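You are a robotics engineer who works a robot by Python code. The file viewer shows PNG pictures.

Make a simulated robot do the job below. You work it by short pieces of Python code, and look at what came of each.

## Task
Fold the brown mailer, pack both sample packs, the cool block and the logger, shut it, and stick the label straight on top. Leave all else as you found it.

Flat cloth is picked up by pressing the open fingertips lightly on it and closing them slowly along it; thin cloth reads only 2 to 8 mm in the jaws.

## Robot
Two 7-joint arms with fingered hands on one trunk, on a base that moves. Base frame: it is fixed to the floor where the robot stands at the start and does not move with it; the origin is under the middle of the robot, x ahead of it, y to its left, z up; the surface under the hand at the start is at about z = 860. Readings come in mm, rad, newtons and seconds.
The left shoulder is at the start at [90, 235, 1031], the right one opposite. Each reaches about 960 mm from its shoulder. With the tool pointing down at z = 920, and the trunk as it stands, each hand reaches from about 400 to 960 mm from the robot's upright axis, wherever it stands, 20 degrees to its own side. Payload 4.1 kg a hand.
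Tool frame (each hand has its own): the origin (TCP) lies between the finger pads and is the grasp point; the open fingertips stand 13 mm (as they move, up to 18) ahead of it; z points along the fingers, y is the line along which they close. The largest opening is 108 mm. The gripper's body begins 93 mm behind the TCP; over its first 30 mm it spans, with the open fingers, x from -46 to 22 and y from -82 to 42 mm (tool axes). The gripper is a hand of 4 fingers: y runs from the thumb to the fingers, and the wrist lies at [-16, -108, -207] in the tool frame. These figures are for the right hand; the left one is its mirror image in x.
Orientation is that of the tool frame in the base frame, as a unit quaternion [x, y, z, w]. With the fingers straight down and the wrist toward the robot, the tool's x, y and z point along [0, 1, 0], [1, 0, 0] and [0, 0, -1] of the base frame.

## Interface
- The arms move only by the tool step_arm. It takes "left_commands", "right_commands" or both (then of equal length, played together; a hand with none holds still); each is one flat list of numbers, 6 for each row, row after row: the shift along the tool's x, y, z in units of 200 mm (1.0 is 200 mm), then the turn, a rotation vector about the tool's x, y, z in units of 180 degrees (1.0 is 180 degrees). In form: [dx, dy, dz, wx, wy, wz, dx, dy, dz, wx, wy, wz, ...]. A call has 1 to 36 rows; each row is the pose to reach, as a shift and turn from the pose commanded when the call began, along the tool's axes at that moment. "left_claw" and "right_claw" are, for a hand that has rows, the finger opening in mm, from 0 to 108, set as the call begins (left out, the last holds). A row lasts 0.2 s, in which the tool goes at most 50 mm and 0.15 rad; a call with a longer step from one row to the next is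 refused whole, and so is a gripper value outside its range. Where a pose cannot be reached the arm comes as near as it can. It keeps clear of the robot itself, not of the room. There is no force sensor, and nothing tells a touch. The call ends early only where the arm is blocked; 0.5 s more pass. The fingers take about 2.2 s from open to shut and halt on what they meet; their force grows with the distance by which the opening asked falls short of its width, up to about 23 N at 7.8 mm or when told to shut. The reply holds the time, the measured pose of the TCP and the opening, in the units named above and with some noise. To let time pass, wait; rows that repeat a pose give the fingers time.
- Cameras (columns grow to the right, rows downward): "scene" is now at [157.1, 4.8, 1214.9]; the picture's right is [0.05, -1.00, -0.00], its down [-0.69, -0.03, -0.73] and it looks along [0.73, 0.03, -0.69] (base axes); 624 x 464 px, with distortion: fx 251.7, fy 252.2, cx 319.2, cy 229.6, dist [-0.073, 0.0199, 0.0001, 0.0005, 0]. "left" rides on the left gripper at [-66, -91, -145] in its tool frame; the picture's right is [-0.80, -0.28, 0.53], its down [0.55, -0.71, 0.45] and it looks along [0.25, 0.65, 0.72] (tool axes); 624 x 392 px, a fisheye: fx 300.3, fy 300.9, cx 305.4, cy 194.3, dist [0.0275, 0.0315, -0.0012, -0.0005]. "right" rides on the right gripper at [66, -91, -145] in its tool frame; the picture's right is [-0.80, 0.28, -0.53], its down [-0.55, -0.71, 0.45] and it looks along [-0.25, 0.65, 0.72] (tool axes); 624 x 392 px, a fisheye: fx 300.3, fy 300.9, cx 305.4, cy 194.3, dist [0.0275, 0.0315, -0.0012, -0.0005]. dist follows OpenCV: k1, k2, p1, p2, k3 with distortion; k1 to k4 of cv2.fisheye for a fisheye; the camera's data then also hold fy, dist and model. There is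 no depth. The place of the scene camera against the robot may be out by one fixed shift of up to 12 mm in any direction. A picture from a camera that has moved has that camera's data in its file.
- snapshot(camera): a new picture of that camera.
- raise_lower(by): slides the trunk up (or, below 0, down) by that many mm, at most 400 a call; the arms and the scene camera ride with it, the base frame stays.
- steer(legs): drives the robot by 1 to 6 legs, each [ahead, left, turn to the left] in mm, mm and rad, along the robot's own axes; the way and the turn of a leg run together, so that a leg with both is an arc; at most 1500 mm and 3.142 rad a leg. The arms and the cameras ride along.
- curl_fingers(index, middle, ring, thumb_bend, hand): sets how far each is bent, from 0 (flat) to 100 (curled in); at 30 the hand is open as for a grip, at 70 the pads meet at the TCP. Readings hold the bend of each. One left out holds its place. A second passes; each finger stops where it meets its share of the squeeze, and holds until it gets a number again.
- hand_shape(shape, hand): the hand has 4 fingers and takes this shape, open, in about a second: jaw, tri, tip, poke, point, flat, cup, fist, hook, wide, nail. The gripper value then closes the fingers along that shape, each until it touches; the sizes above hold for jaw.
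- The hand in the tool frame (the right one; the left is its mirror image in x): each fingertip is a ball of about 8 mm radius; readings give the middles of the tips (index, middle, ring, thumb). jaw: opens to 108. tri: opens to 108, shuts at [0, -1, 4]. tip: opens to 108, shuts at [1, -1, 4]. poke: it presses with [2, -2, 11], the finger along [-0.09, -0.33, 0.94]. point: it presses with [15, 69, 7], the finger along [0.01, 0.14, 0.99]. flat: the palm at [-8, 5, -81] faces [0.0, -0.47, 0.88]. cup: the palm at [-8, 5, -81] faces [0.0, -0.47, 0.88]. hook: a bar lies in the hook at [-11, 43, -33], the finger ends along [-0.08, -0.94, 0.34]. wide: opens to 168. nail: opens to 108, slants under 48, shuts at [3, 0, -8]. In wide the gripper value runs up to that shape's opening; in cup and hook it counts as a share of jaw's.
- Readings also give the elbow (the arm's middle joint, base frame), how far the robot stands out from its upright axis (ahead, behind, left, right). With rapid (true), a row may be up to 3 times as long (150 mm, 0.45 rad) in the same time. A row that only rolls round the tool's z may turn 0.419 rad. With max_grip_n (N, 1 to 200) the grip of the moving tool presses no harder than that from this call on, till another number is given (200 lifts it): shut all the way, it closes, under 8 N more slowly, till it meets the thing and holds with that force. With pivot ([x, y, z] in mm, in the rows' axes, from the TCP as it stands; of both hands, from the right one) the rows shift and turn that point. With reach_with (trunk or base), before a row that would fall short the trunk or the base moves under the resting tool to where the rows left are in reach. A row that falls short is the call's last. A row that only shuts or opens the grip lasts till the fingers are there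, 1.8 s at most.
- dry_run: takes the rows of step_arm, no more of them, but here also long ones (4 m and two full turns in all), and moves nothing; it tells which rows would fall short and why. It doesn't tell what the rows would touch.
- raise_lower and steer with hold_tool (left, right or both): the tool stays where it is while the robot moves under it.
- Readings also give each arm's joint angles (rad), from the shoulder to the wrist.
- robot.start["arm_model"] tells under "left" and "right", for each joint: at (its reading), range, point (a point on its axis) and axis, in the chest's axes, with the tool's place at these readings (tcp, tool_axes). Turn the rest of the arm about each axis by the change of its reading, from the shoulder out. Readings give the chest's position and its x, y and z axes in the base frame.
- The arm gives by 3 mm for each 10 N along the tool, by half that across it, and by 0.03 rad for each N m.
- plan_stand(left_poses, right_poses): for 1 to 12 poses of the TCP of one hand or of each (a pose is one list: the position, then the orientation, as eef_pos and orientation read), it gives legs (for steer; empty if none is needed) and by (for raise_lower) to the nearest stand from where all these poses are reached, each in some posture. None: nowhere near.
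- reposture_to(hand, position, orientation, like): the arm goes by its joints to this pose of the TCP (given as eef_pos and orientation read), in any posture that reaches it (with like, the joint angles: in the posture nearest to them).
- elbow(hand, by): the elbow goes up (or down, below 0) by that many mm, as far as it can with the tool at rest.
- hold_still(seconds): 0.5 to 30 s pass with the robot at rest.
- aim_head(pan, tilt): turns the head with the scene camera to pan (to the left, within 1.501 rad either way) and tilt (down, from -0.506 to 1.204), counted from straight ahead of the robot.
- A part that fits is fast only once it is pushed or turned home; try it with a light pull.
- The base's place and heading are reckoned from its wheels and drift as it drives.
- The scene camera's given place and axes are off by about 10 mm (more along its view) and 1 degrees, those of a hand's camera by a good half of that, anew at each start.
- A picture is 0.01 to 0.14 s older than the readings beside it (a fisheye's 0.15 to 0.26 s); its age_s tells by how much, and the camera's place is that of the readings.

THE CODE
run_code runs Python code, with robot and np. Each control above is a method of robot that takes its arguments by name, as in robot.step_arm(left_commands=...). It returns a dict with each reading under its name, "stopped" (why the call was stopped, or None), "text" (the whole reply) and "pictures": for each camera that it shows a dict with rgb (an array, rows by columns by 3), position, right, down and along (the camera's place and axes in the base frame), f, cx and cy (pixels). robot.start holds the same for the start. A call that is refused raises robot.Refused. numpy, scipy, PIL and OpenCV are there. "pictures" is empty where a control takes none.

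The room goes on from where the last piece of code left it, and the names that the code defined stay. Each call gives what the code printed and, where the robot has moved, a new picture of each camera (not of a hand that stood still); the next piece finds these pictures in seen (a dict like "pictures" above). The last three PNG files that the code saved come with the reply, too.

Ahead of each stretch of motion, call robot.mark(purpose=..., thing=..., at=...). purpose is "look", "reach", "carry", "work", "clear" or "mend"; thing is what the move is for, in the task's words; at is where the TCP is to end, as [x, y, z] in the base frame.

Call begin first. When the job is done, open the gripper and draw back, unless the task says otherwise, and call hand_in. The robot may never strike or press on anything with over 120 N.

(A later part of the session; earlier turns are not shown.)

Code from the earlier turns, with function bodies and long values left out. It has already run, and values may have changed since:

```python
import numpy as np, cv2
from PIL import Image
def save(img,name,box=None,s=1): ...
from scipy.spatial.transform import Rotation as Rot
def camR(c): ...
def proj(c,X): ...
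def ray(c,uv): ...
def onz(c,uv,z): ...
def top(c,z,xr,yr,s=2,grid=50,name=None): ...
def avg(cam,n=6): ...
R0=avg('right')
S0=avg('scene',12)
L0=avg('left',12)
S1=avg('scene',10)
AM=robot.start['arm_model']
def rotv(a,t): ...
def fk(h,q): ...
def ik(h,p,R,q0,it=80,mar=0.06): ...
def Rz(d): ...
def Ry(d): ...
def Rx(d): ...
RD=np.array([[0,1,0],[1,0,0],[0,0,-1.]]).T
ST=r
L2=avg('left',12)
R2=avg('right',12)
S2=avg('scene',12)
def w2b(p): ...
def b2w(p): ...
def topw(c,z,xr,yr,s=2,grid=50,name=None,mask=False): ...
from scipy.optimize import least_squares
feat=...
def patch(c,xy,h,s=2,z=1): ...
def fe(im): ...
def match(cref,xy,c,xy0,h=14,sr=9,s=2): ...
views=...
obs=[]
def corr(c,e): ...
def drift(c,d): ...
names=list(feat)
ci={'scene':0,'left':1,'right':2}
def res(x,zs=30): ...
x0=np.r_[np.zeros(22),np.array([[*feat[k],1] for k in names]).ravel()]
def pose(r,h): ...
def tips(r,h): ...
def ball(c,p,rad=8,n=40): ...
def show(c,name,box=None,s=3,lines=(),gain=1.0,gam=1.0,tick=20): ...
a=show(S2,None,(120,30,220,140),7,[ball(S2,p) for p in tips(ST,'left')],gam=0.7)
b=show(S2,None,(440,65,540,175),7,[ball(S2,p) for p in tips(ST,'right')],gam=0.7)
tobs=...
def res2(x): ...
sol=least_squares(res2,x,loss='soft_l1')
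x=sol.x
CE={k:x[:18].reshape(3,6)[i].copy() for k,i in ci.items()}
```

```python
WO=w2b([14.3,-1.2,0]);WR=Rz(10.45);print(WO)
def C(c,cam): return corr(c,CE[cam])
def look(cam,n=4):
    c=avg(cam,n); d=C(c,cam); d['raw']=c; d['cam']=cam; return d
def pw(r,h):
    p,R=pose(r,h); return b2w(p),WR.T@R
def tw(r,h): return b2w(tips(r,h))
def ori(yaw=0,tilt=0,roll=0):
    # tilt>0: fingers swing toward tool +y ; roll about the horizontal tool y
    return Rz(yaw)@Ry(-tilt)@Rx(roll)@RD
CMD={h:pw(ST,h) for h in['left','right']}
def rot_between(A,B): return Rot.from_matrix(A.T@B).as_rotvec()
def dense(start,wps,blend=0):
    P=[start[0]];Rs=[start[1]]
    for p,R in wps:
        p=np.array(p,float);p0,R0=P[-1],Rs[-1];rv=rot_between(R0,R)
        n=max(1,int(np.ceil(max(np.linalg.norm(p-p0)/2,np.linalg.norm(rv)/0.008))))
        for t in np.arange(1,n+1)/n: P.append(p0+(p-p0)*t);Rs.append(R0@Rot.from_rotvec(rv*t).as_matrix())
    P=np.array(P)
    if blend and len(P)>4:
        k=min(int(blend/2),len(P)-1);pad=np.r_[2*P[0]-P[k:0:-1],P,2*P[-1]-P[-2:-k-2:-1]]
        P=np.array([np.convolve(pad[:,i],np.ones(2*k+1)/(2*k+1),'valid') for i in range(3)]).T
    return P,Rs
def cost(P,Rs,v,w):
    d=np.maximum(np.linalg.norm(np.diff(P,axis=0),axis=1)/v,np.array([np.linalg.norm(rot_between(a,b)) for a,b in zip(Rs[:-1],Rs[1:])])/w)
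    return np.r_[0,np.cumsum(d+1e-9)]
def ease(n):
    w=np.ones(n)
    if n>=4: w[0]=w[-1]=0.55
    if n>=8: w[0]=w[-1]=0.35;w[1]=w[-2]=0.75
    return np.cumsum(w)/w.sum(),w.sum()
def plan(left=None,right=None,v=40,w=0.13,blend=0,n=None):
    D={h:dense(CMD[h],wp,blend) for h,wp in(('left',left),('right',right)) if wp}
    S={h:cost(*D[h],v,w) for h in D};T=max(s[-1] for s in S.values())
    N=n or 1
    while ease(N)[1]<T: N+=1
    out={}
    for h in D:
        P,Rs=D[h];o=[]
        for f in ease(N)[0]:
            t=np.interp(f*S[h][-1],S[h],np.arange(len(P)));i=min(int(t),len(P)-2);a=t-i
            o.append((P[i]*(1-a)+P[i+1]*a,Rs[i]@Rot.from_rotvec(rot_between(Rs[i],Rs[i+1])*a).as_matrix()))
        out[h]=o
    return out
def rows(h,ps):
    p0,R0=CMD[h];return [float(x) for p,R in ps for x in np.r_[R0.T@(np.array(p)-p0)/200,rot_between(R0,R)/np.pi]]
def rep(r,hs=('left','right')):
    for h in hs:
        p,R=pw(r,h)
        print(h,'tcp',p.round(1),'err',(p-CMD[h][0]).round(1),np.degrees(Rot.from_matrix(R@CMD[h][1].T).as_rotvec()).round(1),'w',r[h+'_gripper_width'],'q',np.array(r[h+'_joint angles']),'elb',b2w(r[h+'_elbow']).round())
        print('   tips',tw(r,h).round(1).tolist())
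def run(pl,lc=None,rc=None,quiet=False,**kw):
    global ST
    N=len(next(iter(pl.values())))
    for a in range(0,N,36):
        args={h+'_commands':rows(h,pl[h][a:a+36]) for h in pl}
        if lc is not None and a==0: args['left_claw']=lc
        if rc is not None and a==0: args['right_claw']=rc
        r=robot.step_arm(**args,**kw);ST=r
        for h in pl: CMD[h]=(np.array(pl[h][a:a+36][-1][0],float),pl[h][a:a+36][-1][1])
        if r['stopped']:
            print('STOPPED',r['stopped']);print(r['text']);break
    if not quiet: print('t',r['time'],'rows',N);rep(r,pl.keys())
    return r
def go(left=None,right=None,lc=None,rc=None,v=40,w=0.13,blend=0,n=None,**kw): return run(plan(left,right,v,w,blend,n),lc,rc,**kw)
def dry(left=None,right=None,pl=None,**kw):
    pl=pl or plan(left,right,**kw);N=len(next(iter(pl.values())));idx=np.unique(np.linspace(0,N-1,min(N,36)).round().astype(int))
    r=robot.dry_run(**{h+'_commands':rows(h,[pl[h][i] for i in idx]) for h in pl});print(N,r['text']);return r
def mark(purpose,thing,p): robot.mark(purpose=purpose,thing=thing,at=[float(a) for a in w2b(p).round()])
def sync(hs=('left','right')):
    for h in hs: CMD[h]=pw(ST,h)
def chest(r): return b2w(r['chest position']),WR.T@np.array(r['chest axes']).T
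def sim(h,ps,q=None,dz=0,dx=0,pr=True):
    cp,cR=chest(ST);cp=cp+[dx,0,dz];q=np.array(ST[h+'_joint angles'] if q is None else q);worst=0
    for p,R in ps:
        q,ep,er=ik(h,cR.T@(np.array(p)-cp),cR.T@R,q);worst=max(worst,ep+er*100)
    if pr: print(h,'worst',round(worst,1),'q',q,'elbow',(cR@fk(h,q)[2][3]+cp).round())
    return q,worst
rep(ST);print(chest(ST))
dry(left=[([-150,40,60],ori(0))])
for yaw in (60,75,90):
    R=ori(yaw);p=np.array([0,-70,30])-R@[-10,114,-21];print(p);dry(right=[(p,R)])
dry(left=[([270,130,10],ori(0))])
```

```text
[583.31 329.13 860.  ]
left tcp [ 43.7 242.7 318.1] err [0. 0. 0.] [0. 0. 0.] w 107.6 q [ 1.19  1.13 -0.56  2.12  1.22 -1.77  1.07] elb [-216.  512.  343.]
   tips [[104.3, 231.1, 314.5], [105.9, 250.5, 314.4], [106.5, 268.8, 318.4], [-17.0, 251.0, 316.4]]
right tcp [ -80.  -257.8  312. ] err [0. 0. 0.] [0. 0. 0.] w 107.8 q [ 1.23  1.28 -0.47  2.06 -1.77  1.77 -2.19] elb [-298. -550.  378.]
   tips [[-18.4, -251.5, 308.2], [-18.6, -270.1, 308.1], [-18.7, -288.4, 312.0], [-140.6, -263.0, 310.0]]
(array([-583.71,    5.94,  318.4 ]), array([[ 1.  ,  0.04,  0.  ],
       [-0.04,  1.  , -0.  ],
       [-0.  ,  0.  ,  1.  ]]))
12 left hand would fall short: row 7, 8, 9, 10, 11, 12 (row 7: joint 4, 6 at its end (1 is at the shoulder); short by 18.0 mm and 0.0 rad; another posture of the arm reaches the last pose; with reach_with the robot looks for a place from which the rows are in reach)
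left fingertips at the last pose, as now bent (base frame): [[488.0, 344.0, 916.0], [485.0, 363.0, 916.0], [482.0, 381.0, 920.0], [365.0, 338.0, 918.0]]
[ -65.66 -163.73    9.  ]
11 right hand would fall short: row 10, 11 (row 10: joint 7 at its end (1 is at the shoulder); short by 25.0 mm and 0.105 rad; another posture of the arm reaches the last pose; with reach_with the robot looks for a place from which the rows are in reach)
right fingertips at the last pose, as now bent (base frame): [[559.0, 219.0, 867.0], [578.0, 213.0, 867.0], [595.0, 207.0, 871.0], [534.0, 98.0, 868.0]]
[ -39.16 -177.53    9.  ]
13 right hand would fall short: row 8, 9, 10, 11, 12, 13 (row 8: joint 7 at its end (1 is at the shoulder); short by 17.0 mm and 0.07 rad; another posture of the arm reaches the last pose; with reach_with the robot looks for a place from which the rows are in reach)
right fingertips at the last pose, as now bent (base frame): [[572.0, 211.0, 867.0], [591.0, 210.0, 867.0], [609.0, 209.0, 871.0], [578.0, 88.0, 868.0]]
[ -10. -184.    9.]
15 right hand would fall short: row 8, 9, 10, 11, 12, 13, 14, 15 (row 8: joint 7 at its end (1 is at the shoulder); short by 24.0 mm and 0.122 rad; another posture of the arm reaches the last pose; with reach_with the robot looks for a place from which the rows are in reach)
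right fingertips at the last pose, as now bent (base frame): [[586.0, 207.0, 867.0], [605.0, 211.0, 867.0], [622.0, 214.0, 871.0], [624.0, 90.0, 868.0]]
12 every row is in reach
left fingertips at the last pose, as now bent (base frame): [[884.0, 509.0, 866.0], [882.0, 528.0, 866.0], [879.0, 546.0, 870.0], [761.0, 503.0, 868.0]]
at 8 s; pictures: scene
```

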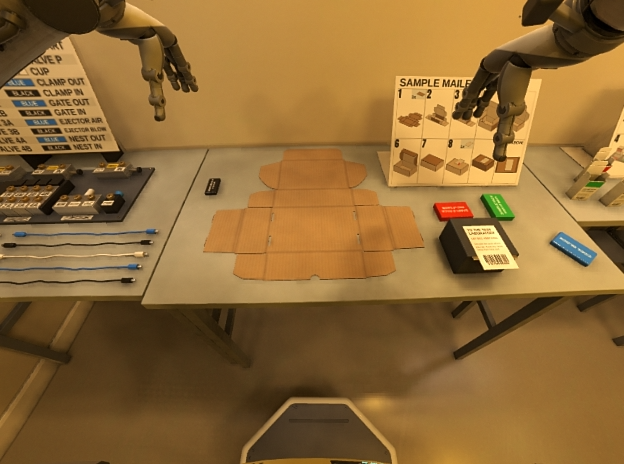

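```python
def margin(h,q):
    lo,hi=np.array(AM[h]['range']).T; return np.minimum(q-lo,hi-q)
def ikbest(h,p,R,q0,dz=0,dx=0,dy=0):
    cp,cR=chest(ST);cp=cp+[dx,dy,dz];pp=cR.T@(np.array(p,float)-cp);RR=cR.T@R;best=(-1,None);q=np.array(q0,float)
    for mar in(0.0,0.15,0.3,0.45):
        q,ep,er=ik(h,pp,RR,q,it=60,mar=mar)
        if ep<2 and er<0.02: best=(mar,q.copy())
        else: break
    return best
qA=np.array([0.9,0.9,-0.5,1.8,1.2,-1.5,1.0]);qB=np.array([0.9,0.9,-0.5,1.8,-1.8,1.5,-2.1])
tests={'front0':([-130,-40,10],ori(0)),'front-20':([-130,-60,10],ori(20)),'hold90':([-10,-184,29],ori(90)),'hold60':([-60,-164,29],ori(60)),'wing':([270,-130,10],ori(0)),'side90':([0,-240,10],ori(90)),'side90up':([0,-100,150],ori(90)),'side90in':([0,-110,50],ori(90)),'mid0':([0,0,10],ori(0)),'midup':([0,-130,230],ori(0)),'cool':([-85,-660,10],ori(-50)),'label':([-150,-380,80],ori(0,50))}
import time
t=time.time()
for dz in(0,100,200):
  for nm,q0 in(('A',qA),('B',qB)):
    print(dz,nm,{k:ikbest('right',p,R,q0,dz)[0] for k,(p,R) in tests.items()})
print(time.time()-t)
for k in('front0','hold90','side90up'):
    b=ikbest('right',*tests[k],qA,100);print(k,b)
```

```text
0 A {'front0': 0.45, 'front-20': 0.45, 'hold90': 0.45, 'hold60': 0.45, 'wing': 0.45, 'side90': 0.45, 'side90up': 0.45, 'side90in': 0.45, 'mid0': 0.45, 'midup': 0.45, 'cool': 0.45, 'label': 0.45}
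0 B {'front0': 0.45, 'front-20': 0.45, 'hold90': 0.45, 'hold60': -1, 'wing': 0.45, 'side90': 0.45, 'side90up': 0.45, 'side90in': 0.45, 'mid0': 0.45, 'midup': 0.45, 'cool': 0.45, 'label': 0.45}
100 A {'front0': 0.45, 'front-20': 0.45, 'hold90': 0.45, 'hold60': 0.45, 'wing': 0.45, 'side90': 0.45, 'side90up': 0.45, 'side90in': 0.45, 'mid0': 0.45, 'midup': 0.45, 'cool': 0.45, 'label': 0.45}
100 B {'front0': 0.45, 'front-20': 0.45, 'hold90': 0.45, 'hold60': 0.45, 'wing': 0.45, 'side90': 0.45, 'side90up': 0.45, 'side90in': 0.45, 'mid0': 0.45, 'midup': 0.45, 'cool': 0.45, 'label': 0.45}
200 A {'front0': 0.45, 'front-20': 0.45, 'hold90': 0.45, 'hold60': 0.45, 'wing': -1, 'side90': 0.45, 'side90up': 0.45, 'side90in': 0.45, 'mid0': 0.45, 'midup': 0.45, 'cool': 0.45, 'label': 0.45}
200 B {'front0': 0.45, 'front-20': 0.45, 'hold90': 0.45, 'hold60': 0.45, 'wing': -1, 'side90': 0.45, 'side90up': 0.45, 'side90in': 0.45, 'mid0': 0.45, 'midup': 0.45, 'cool': 0.45, 'label': 0.45}
1.0289766788482666
front0 (0.45, array([ 0.59,  0.5 , -1.3 ,  2.21,  0.04, -1.75,  1.47]))
hold90 (0.45, array([ 0.68,  0.79, -0.71,  1.78,  1.49, -1.26, -0.8 ]))
side90up (0.45, array([ 0.89,  0.72, -0.69,  1.88,  1.52, -1.37, -0.5 ]))
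at 8 s; pictures: none, as the robot has not moved
```

```python
def ikbest(h,p,R,q0,dz=0,dx=0,dy=0):
    cp,cR=chest(ST);cp=cp+[dx,dy,dz];pp=cR.T@(np.array(p,float)-cp);RR=cR.T@R;best=(-1,None);q=np.array(q0,float)
    lo,hi=np.array(AM[h]['range']).T
    for mar in(0.0,0.1,0.2,0.3,0.4,0.5):
        q,ep,er=ik(h,pp,RR,np.clip(q,lo+mar,hi-mar),it=100,mar=mar)
        if ep<2 and er<0.02: best=(mar,q.copy())
        else: break
    return best
for dz in(0,100,200):
  for nm,q0 in(('A',qA),('B',qB)):
    print(dz,nm,{k:ikbest('right',p,R,q0,dz)[0] for k,(p,R) in tests.items()})
cp,cR=chest(ST)
for k in tests:
  for nm,q0 in(('A',qA),('B',qB)):
    b=ikbest('right',*tests[k],q0,0)
    if b[1] is not None: print(k,nm,b,(cR@fk('right',b[1])[2][3]+cp).round())
```

```text
0 A {'front0': 0.0, 'front-20': 0.1, 'hold90': 0.5, 'hold60': 0.2, 'wing': 0.5, 'side90': 0.5, 'side90up': 0.5, 'side90in': 0.5, 'mid0': 0.4, 'midup': 0.2, 'cool': 0.5, 'label': 0.2}
0 B {'front0': 0.3, 'front-20': 0.2, 'hold90': 0.0, 'hold60': -1, 'wing': 0.4, 'side90': 0.0, 'side90up': 0.0, 'side90in': 0.1, 'mid0': 0.5, 'midup': 0.5, 'cool': 0.5, 'label': 0.1}
100 A {'front0': 0.2, 'front-20': 0.3, 'hold90': 0.5, 'hold60': 0.4, 'wing': 0.5, 'side90': 0.5, 'side90up': 0.5, 'side90in': 0.5, 'mid0': 0.5, 'midup': 0.2, 'cool': 0.5, 'label': 0.4}
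100 B {'front0': 0.4, 'front-20': 0.2, 'hold90': 0.1, 'hold60': 0.3, 'wing': 0.2, 'side90': 0.0, 'side90up': 0.1, 'side90in': 0.1, 'mid0': 0.5, 'midup': 0.5, 'cool': 0.5, 'label': 0.1}
200 A {'front0': 0.5, 'front-20': 0.5, 'hold90': 0.5, 'hold60': 0.5, 'wing': -1, 'side90': 0.5, 'side90up': 0.5, 'side90in': 0.5, 'mid0': 0.5, 'midup': 0.3, 'cool': 0.5, 'label': 0.5}
200 B {'front0': 0.3, 'front-20': 0.0, 'hold90': 0.1, 'hold60': 0.4, 'wing': -1, 'side90': 0.1, 'side90up': 0.1, 'side90in': 0.1, 'mid0': 0.4, 'midup': 0.5, 'cool': 0.5, 'label': 0.0}
front0 A (0.0, array([ 0.8 ,  0.52, -1.25,  2.41,  0.29, -1.96,  1.58])) [-237. -373.   95.]
front0 B (0.3, array([ 1.33,  0.66, -1.39,  2.21, -2.4 ,  1.63, -1.36])) [-150. -370.  288.]
front-20 A (0.1, array([ 0.41,  0.33, -0.82,  2.41,  0.16, -1.87,  0.73])) [-349. -331.  -11.]
front-20 B (0.2, array([ 0.87,  0.74, -0.91,  2.27, -2.48,  1.56, -2.1 ])) [-232. -442.  162.]
hold90 A (0.5, array([ 0.76,  0.85, -0.6 ,  1.89,  1.59, -1.39, -0.66])) [-269. -485.  164.]
hold90 B (0.0, array([ 2.01,  0.74, -2.51,  1.61, -2.81, -0.63, -1.93])) [-178. -340.  513.]
hold60 A (0.2, array([ 0.61,  0.93, -0.66,  2.25,  1.13, -1.22,  0.09])) [-319. -515.  147.]
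wing A (0.5, array([ 1.16,  0.37, -0.95,  0.97,  0.68, -1.09,  0.8 ])) [-149. -288.  202.]
wing B (0.4, array([ 1.48,  0.46, -1.67,  0.61, -1.57,  0.72, -2.6 ])) [-125. -286.  312.]
side90 A (0.5, array([ 0.72,  0.89, -0.55,  1.79,  1.64, -1.41, -0.81])) [-287. -501.  164.]
side90 B (0.0, array([ 1.93,  0.8 , -2.52,  1.52, -2.86, -0.71, -1.98])) [-179. -370.  490.]
side90up A (0.5, array([ 1.02,  0.74, -0.59,  1.9 ,  1.64, -1.49, -0.4 ])) [-201. -435.  216.]
side90up B (0.0, array([ 2.29,  0.6 , -2.55,  1.59, -2.67, -0.75, -1.78])) [-213. -262.  595.]
side90in A (0.5, array([ 0.88,  0.74, -0.68,  1.88,  1.53, -1.38, -0.52])) [-229. -443.  169.]
side90in B (0.1, array([ 2.07,  0.61, -2.47,  1.58, -2.75, -0.6 , -1.84])) [-171. -286.  527.]
mid0 A (0.4, array([ 1.11,  0.54, -1.33,  2.02,  0.53, -1.6 ,  1.63])) [-168. -351.  193.]
mid0 B (0.5, array([ 1.34,  0.58, -1.31,  1.77, -2.36,  1.42, -1.66])) [-141. -342.  282.]
midup A (0.2, array([ 1.23,  0.87, -0.84,  2.26,  1.  , -1.81,  1.39])) [-191. -449.  299.]
midup B (0.5, array([ 1.51,  1.02, -1.05,  1.9 , -1.94,  1.51, -1.98])) [-206. -462.  404.]
cool A (0.5, array([ 0.01,  1.38, -0.25,  1.87,  0.68, -1.21,  1.36])) [-507. -611.  241.]
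cool B (0.5, array([ 0.14,  1.53, -0.28,  1.57, -2.18,  1.06, -2.06])) [-488. -618.  300.]
label A (0.2, array([-0.55,  1.01, -0.14,  2.31, -1.  , -0.5 ,  1.81])) [-676. -543.  141.]
label B (0.1, array([-0.54,  0.76,  0.36,  2.41, -2.74,  0.39, -2.65])) [-697. -490.   84.]
at 8 s; pictures: none, as the robot has not moved
```

```python
def jpath(h,q0,q1,dz=0,n=10):
    cp,cR=chest(ST);cp=cp+[0,0,dz]
    for t in np.linspace(0,1,n+1):
        q=np.array(q0)*(1-t)+np.array(q1)*t;p,R,pts,_=fk(h,q)
        print(round(t,1),'tcp',(cR@p+cp).round(),'wrist',(cR@pts[5]+cp).round(),'elb',(cR@pts[3]+cp).round())
b=ikbest('right',[-30,-190,200],ori(90),qA,100);print(b);qhold=b[1]
jpath('right',ST['right_joint angles'],b[1],100)
S2c=C(S2,'scene');S0c=C(S0,'scene')
def tri(obs):
    A=np.zeros((3,3));b=np.zeros(3)
    for c,uv in obs:
        d=ray(c,uv)[0];M=np.eye(3)-np.outer(d,d);A+=M;b+=M@c['position']
    X=np.linalg.solve(A,b);return b2w(X),[round(float(np.linalg.norm(proj(c,X)[0]-uv)),1) for c,uv in obs]
print('card top left',tri([(S2c,(395.5,76)),(S0c,(272.5,52)),(C(R2,'right'),(337,44))]))
print('card top right',tri([(S2c,(541,79)),(S0c,(427,50.5))]))
print('card bot left',tri([(S2c,(388,186)),(S0c,(282,171)),(C(R2,'right'),(239,188))]))
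```

```text
(0.5, array([ 0.81,  0.9 , -0.5 ,  1.99,  1.68, -1.47, -0.55]))
0.0 tcp [ -83. -258.  414.] wrist [-193. -270.  620.] elb [-295. -550.  476.]
0.1 tcp [-129. -150.  432.] wrist [-193. -273.  621.] elb [-287. -547.  460.]
0.2 tcp [-177.  -78.  507.] wrist [-185. -281.  624.] elb [-280. -543.  443.]
0.3 tcp [-187.  -58.  614.] wrist [-169. -292.  623.] elb [-274. -538.  425.]
0.4 tcp [-136.  -88.  707.] wrist [-145. -304.  617.] elb [-270. -534.  407.]
0.5 tcp [ -36. -144.  739.] wrist [-117. -315.  602.] elb [-266. -529.  388.]
0.6 tcp [  76. -196.  688.] wrist [ -86. -323.  577.] elb [-264. -524.  369.]
0.7 tcp [ 152. -223.  565.] wrist [ -57. -326.  543.] elb [-263. -518.  350.]
0.8 tcp [ 157. -220.  412.] wrist [ -34. -323.  501.] elb [-263. -512.  330.]
0.9 tcp [  87. -202.  278.] wrist [ -19. -314.  454.] elb [-265. -506.  311.]
1.0 tcp [ -30. -190.  200.] wrist [ -14. -298.  407.] elb [-267. -499.  291.]
card top left (array([ 301.39, -230.13,  264.55]), [0.4, 0.7, 1.2])
card top right (array([ 294.45, -642.82,  264.96]), [0.3, 0.2])
card bot left (array([ 155.63, -229.91,    3.2 ]), [0.4, 1.6, 2.2])
at 8 s; pictures: none, as the robot has not moved
```

```python
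def repost(h,p,R,like):
    global ST
    r=robot.reposture_to(hand=h,position=[float(a) for a in w2b(p)],orientation=[float(a) for a in Rot.from_matrix(WR@R).as_quat()],like=[float(a) for a in like]);ST=r
    CMD[h]=(np.array(p,float),R);print(r['stopped'],r['time']);rep(r,[h]);return r
mark('reach','brown mailer',[-30,-190,200])
ST=robot.raise_lower(by=100,hold_tool='both');print(ST['stopped']);rep(ST);sync()
try:
    r=repost('right',[-30,-190,200],ori(90),qhold)
except robot.Refused as e: print('REF',e)
```

```text
None
left tcp [ 44.1 242.6 317.7] err [ 0.4 -0.1 -0.4] [0. 0. 0.] w 107.6 q [ 0.99  1.12 -0.63  2.21  1.03 -1.64  1.11] elb [-234.  524.  382.]
   tips [[104.7, 231.1, 314.1], [106.2, 250.4, 314.0], [106.9, 268.7, 318.0], [-16.6, 250.9, 316.0]]
right tcp [ -79.8 -257.9  311.5] err [ 0.2 -0.1 -0.5] [0. 0. 0.] w 107.8 q [ 1.02  1.28 -0.52  2.18 -1.92  1.62 -2.13] elb [-314. -565.  428.]
   tips [[-18.3, -251.6, 307.7], [-18.4, -270.2, 307.6], [-18.5, -288.5, 311.5], [-140.4, -263.1, 309.5]]
None 15.2
right tcp [ -28.3 -190.2  199. ] err [ 1.7 -0.2 -1. ] [0.  0.1 0.1] w 107.8 q [ 0.81  0.92 -0.51  2.01  1.69 -1.46 -0.54] elb [-272. -501.  294.]
   tips [[-36.9, -128.9, 195.3], [-18.3, -128.3, 195.2], [0.0, -127.8, 199.1], [-20.9, -250.5, 196.9]]
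at 15 s; pictures: scene, right
```

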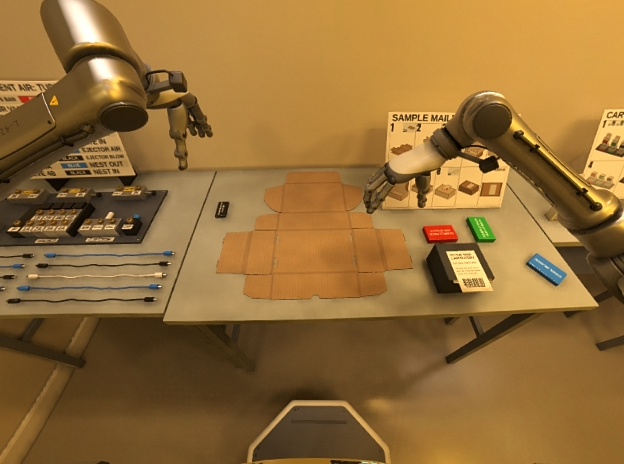

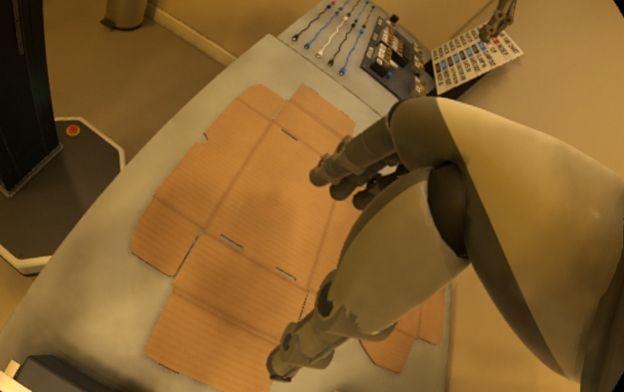

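```python
R3=look('right',6)
mark('reach','brown mailer',[-10,-184,55])
ST=robot.hand_shape(shape='flat',hand='right');print(ST['right_fingertips'],ST['right_bend'],ST['right_gripper_width'])
ST=robot.hand_shape(shape='nail',hand='left');print(ST['left_fingertips'],ST['left_bend'],ST['left_gripper_width'])
pl=plan(left=[([-140,50,50],ori(0))],right=[([-10,-184,35],ori(90))])
r=dry(pl=pl)
```

```text
[[11.6, 103.7, -26.1], [-10.8, 112.3, -17.5], [-33.6, 101.5, -20.4], [14.0, 51.5, -27.8]] [1.0, 2.0, 4.0, 74.0] 103.8
[[-0.8, 59.5, 3.8], [9.5, -3.4, -49.5], [27.2, -8.1, -54.9], [6.1, -61.0, 1.8]] [31.0, 92.0, 92.0, 31.0] 103.7
12 every row is in reach
left fingertips at the last pose, as now bent (base frame): [[493.0, 364.0, 907.0], [428.0, 363.0, 960.0], [420.0, 379.0, 966.0], [373.0, 350.0, 909.0]]
right fingertips at the last pose, as now bent (base frame): [[576.0, 246.0, 921.0], [597.0, 261.0, 916.0], [622.0, 256.0, 921.0], [583.0, 196.0, 925.0]]
at 17 s; pictures: scene, right, left
```

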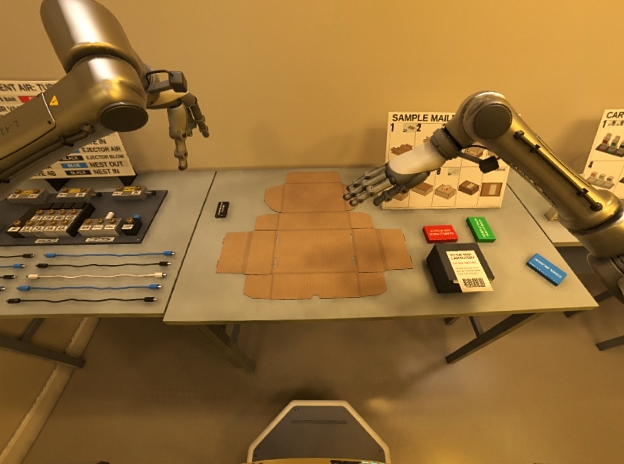

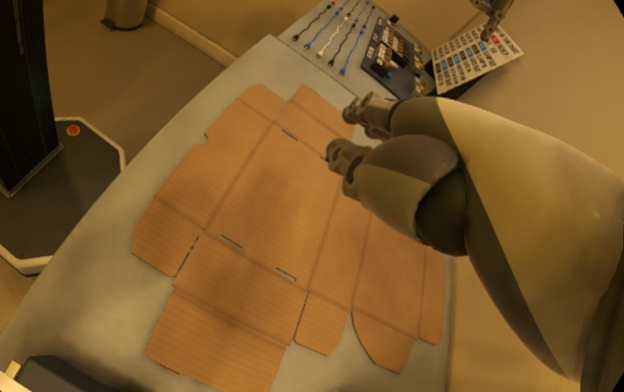

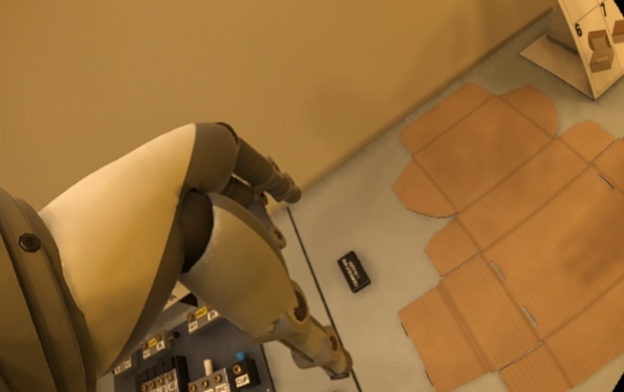

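```python
RH=ori(90,10,0)
T=np.array(ST['right_fingertips'])@RH.T;print(T)
RH=ori(90,10,2);T=np.array(ST['right_fingertips'])@RH.T;print(T)
if abs(T[1,2]-T[2,2])>0.7: RH=ori(90,10,-2);T=np.array(ST['right_fingertips'])@RH.T;print(T)
ph=np.array([15,-35,8])-T[1];print(ph)
mark('reach','brown mailer',[-140,50,45])
r=go(left=[([-140,50,45],ori(0))],right=[(ph+[0,0,14],RH)],lc=40)
print(r['left_fingertips'],r['left_bend'])
L4=look('left',6);R4=look('right',6);S4=look('scene',6)
show(L4,'a.png',None,2.4,[ball(L4,p) for p in tips(ST,'left')],gam=0.7)
show(R4,'b.png',None,2.4,[ball(R4,p) for p in tips(ST,'left')],gam=0.7);
```

```text
[[-11.9   97.44  42.87]
 [ 10.7  110.2   40.75]
 [ 35.4   98.48  43.87]
 [-13.4   46.97  38.85]]
[[-11.01  97.37  43.26]
 [ 11.43 110.26  40.37]
 [ 36.29  98.7   42.63]
 [-12.34  46.89  39.29]]
[[-12.78  97.51  42.45]
 [  9.96 110.13  41.11]
 [ 34.47  98.27  45.07]
 [-14.44  47.05  38.37]]
[   5.04 -145.13  -33.11]
t 20.6 rows 12
left tcp [-143.2   50.3   44.3] err [-3.2  0.3 -0.7] [ 0.1  0.1 -0.1] w 39.1 q [ 0.66  0.58 -1.35  2.37  0.1  -1.88  1.62] elb [-253.  392.  167.]
   tips [[-116.2, 48.8, 51.2], [-146.5, 60.9, 94.4], [-150.4, 77.5, 102.9], [-171.0, 51.4, 53.4]]
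right tcp [   5.4 -145.4  -18.7] err [ 0.4 -0.3  0.4] [-0.2 -0.1  0.1] w 103.8 q [ 0.59  0.66 -0.64  1.64  1.51 -1.18 -0.98] elb [-297. -435.  179.]
   tips [[-7.6, -47.8, 23.5], [15.2, -35.2, 22.1], [39.7, -47.0, 26.1], [-9.1, -98.3, 19.5]]
[[-1.4, 27.0, -6.9], [10.7, -3.4, -50.1], [27.3, -7.3, -58.5], [1.1, -27.9, -9.1]] [62.0, 93.0, 95.0, 30.0]
at 21 s; pictures: scene, right, left, a.png, b.png
```

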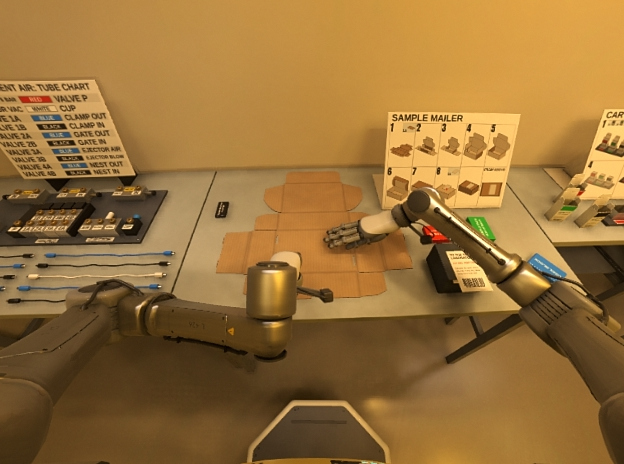

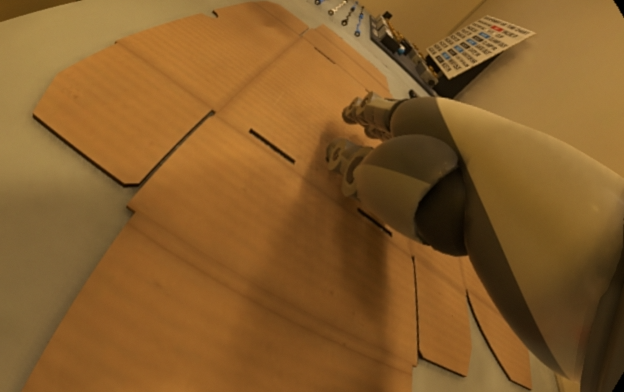

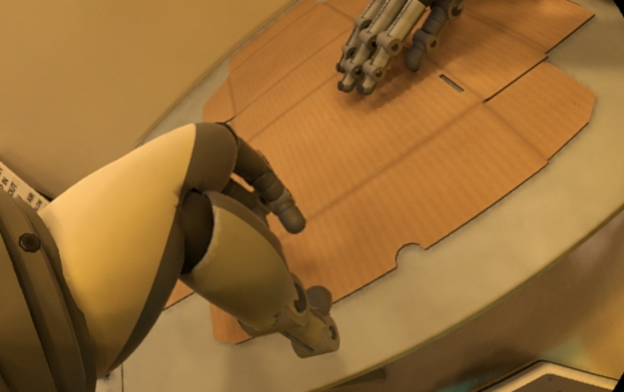

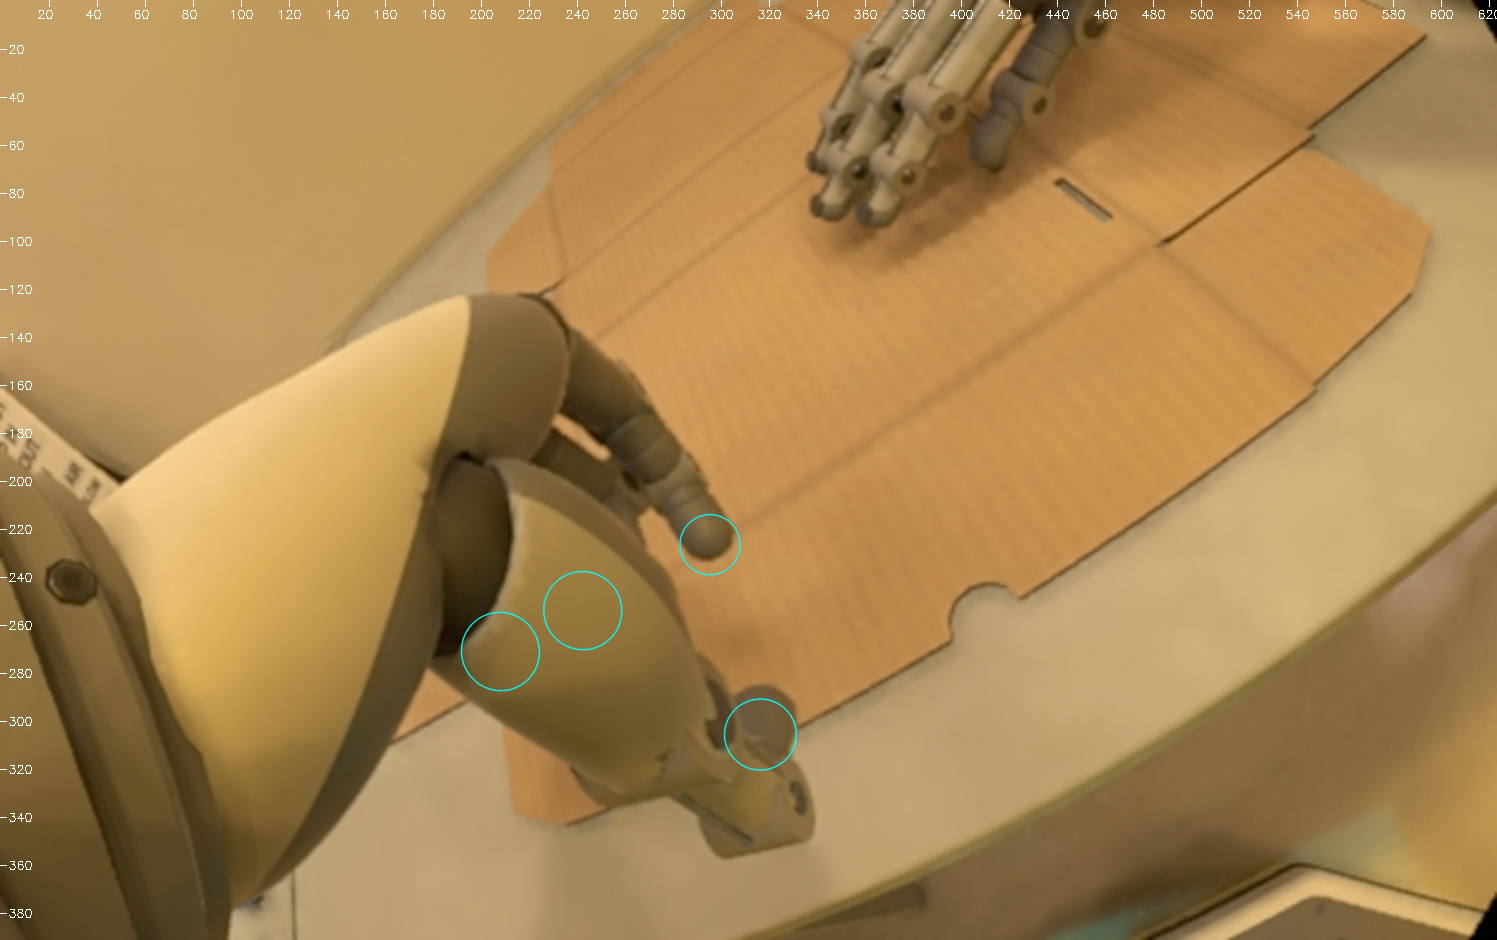

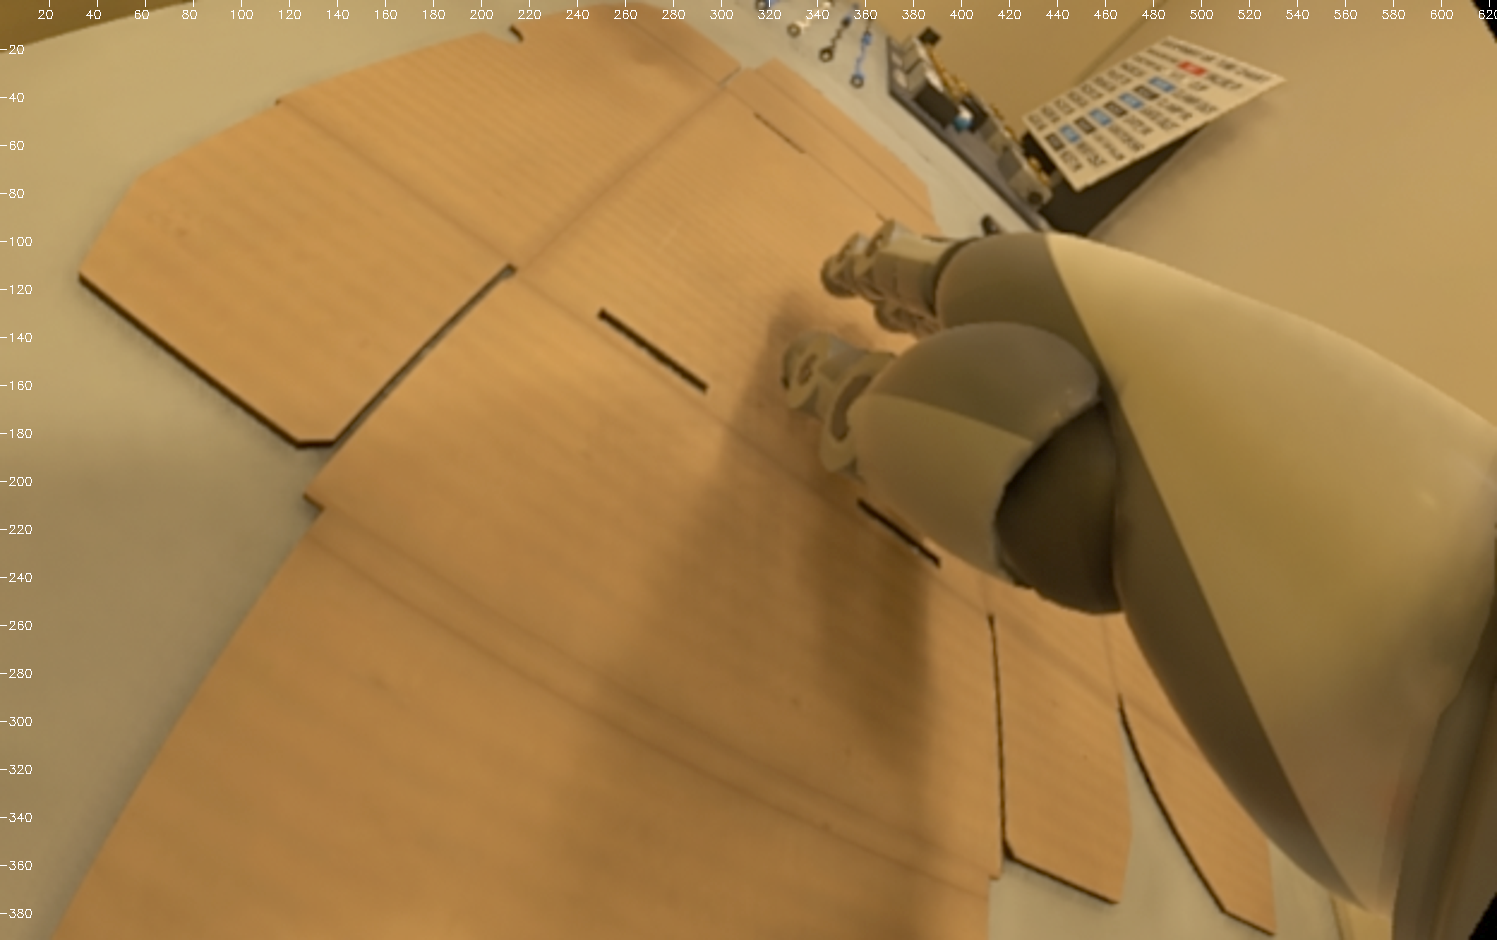

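```python
topw(R4,1,(-170,170),(-290,20),4,grid=20,name='a.png');topw(L4,1,(-180,110),(-290,100),4,grid=20,name='b.png');topw(R3,1,(-170,250),(-290,290),2.6,grid=20,name='c.png');
r=robot.snapshot(camera='left');rep(r)
```

```text
Traceback (most recent call last):
  File "code18", line 3, in <module>
    r=robot.snapshot(camera='left');rep(r)
                                    ~~~^^^
  File "code11", line 50, in rep
    p,R=pw(r,h)
        ~~^^^^^
  File "code11", line 7, in pw
    p,R=pose(r,h); return b2w(p),WR.T@R
        ~~~~^^^^^
  File "code9", line 2, in pose
    def pose(r,h): return np.array(r[h+'_eef_pos'],float),Rot.from_quat(r[h+'_orientation']).as_matrix()
                                   ~^^^^^^^^^^^^^^
KeyError: 'left_eef_pos'
at 21 s; pictures: a.png, b.png, c.png
```

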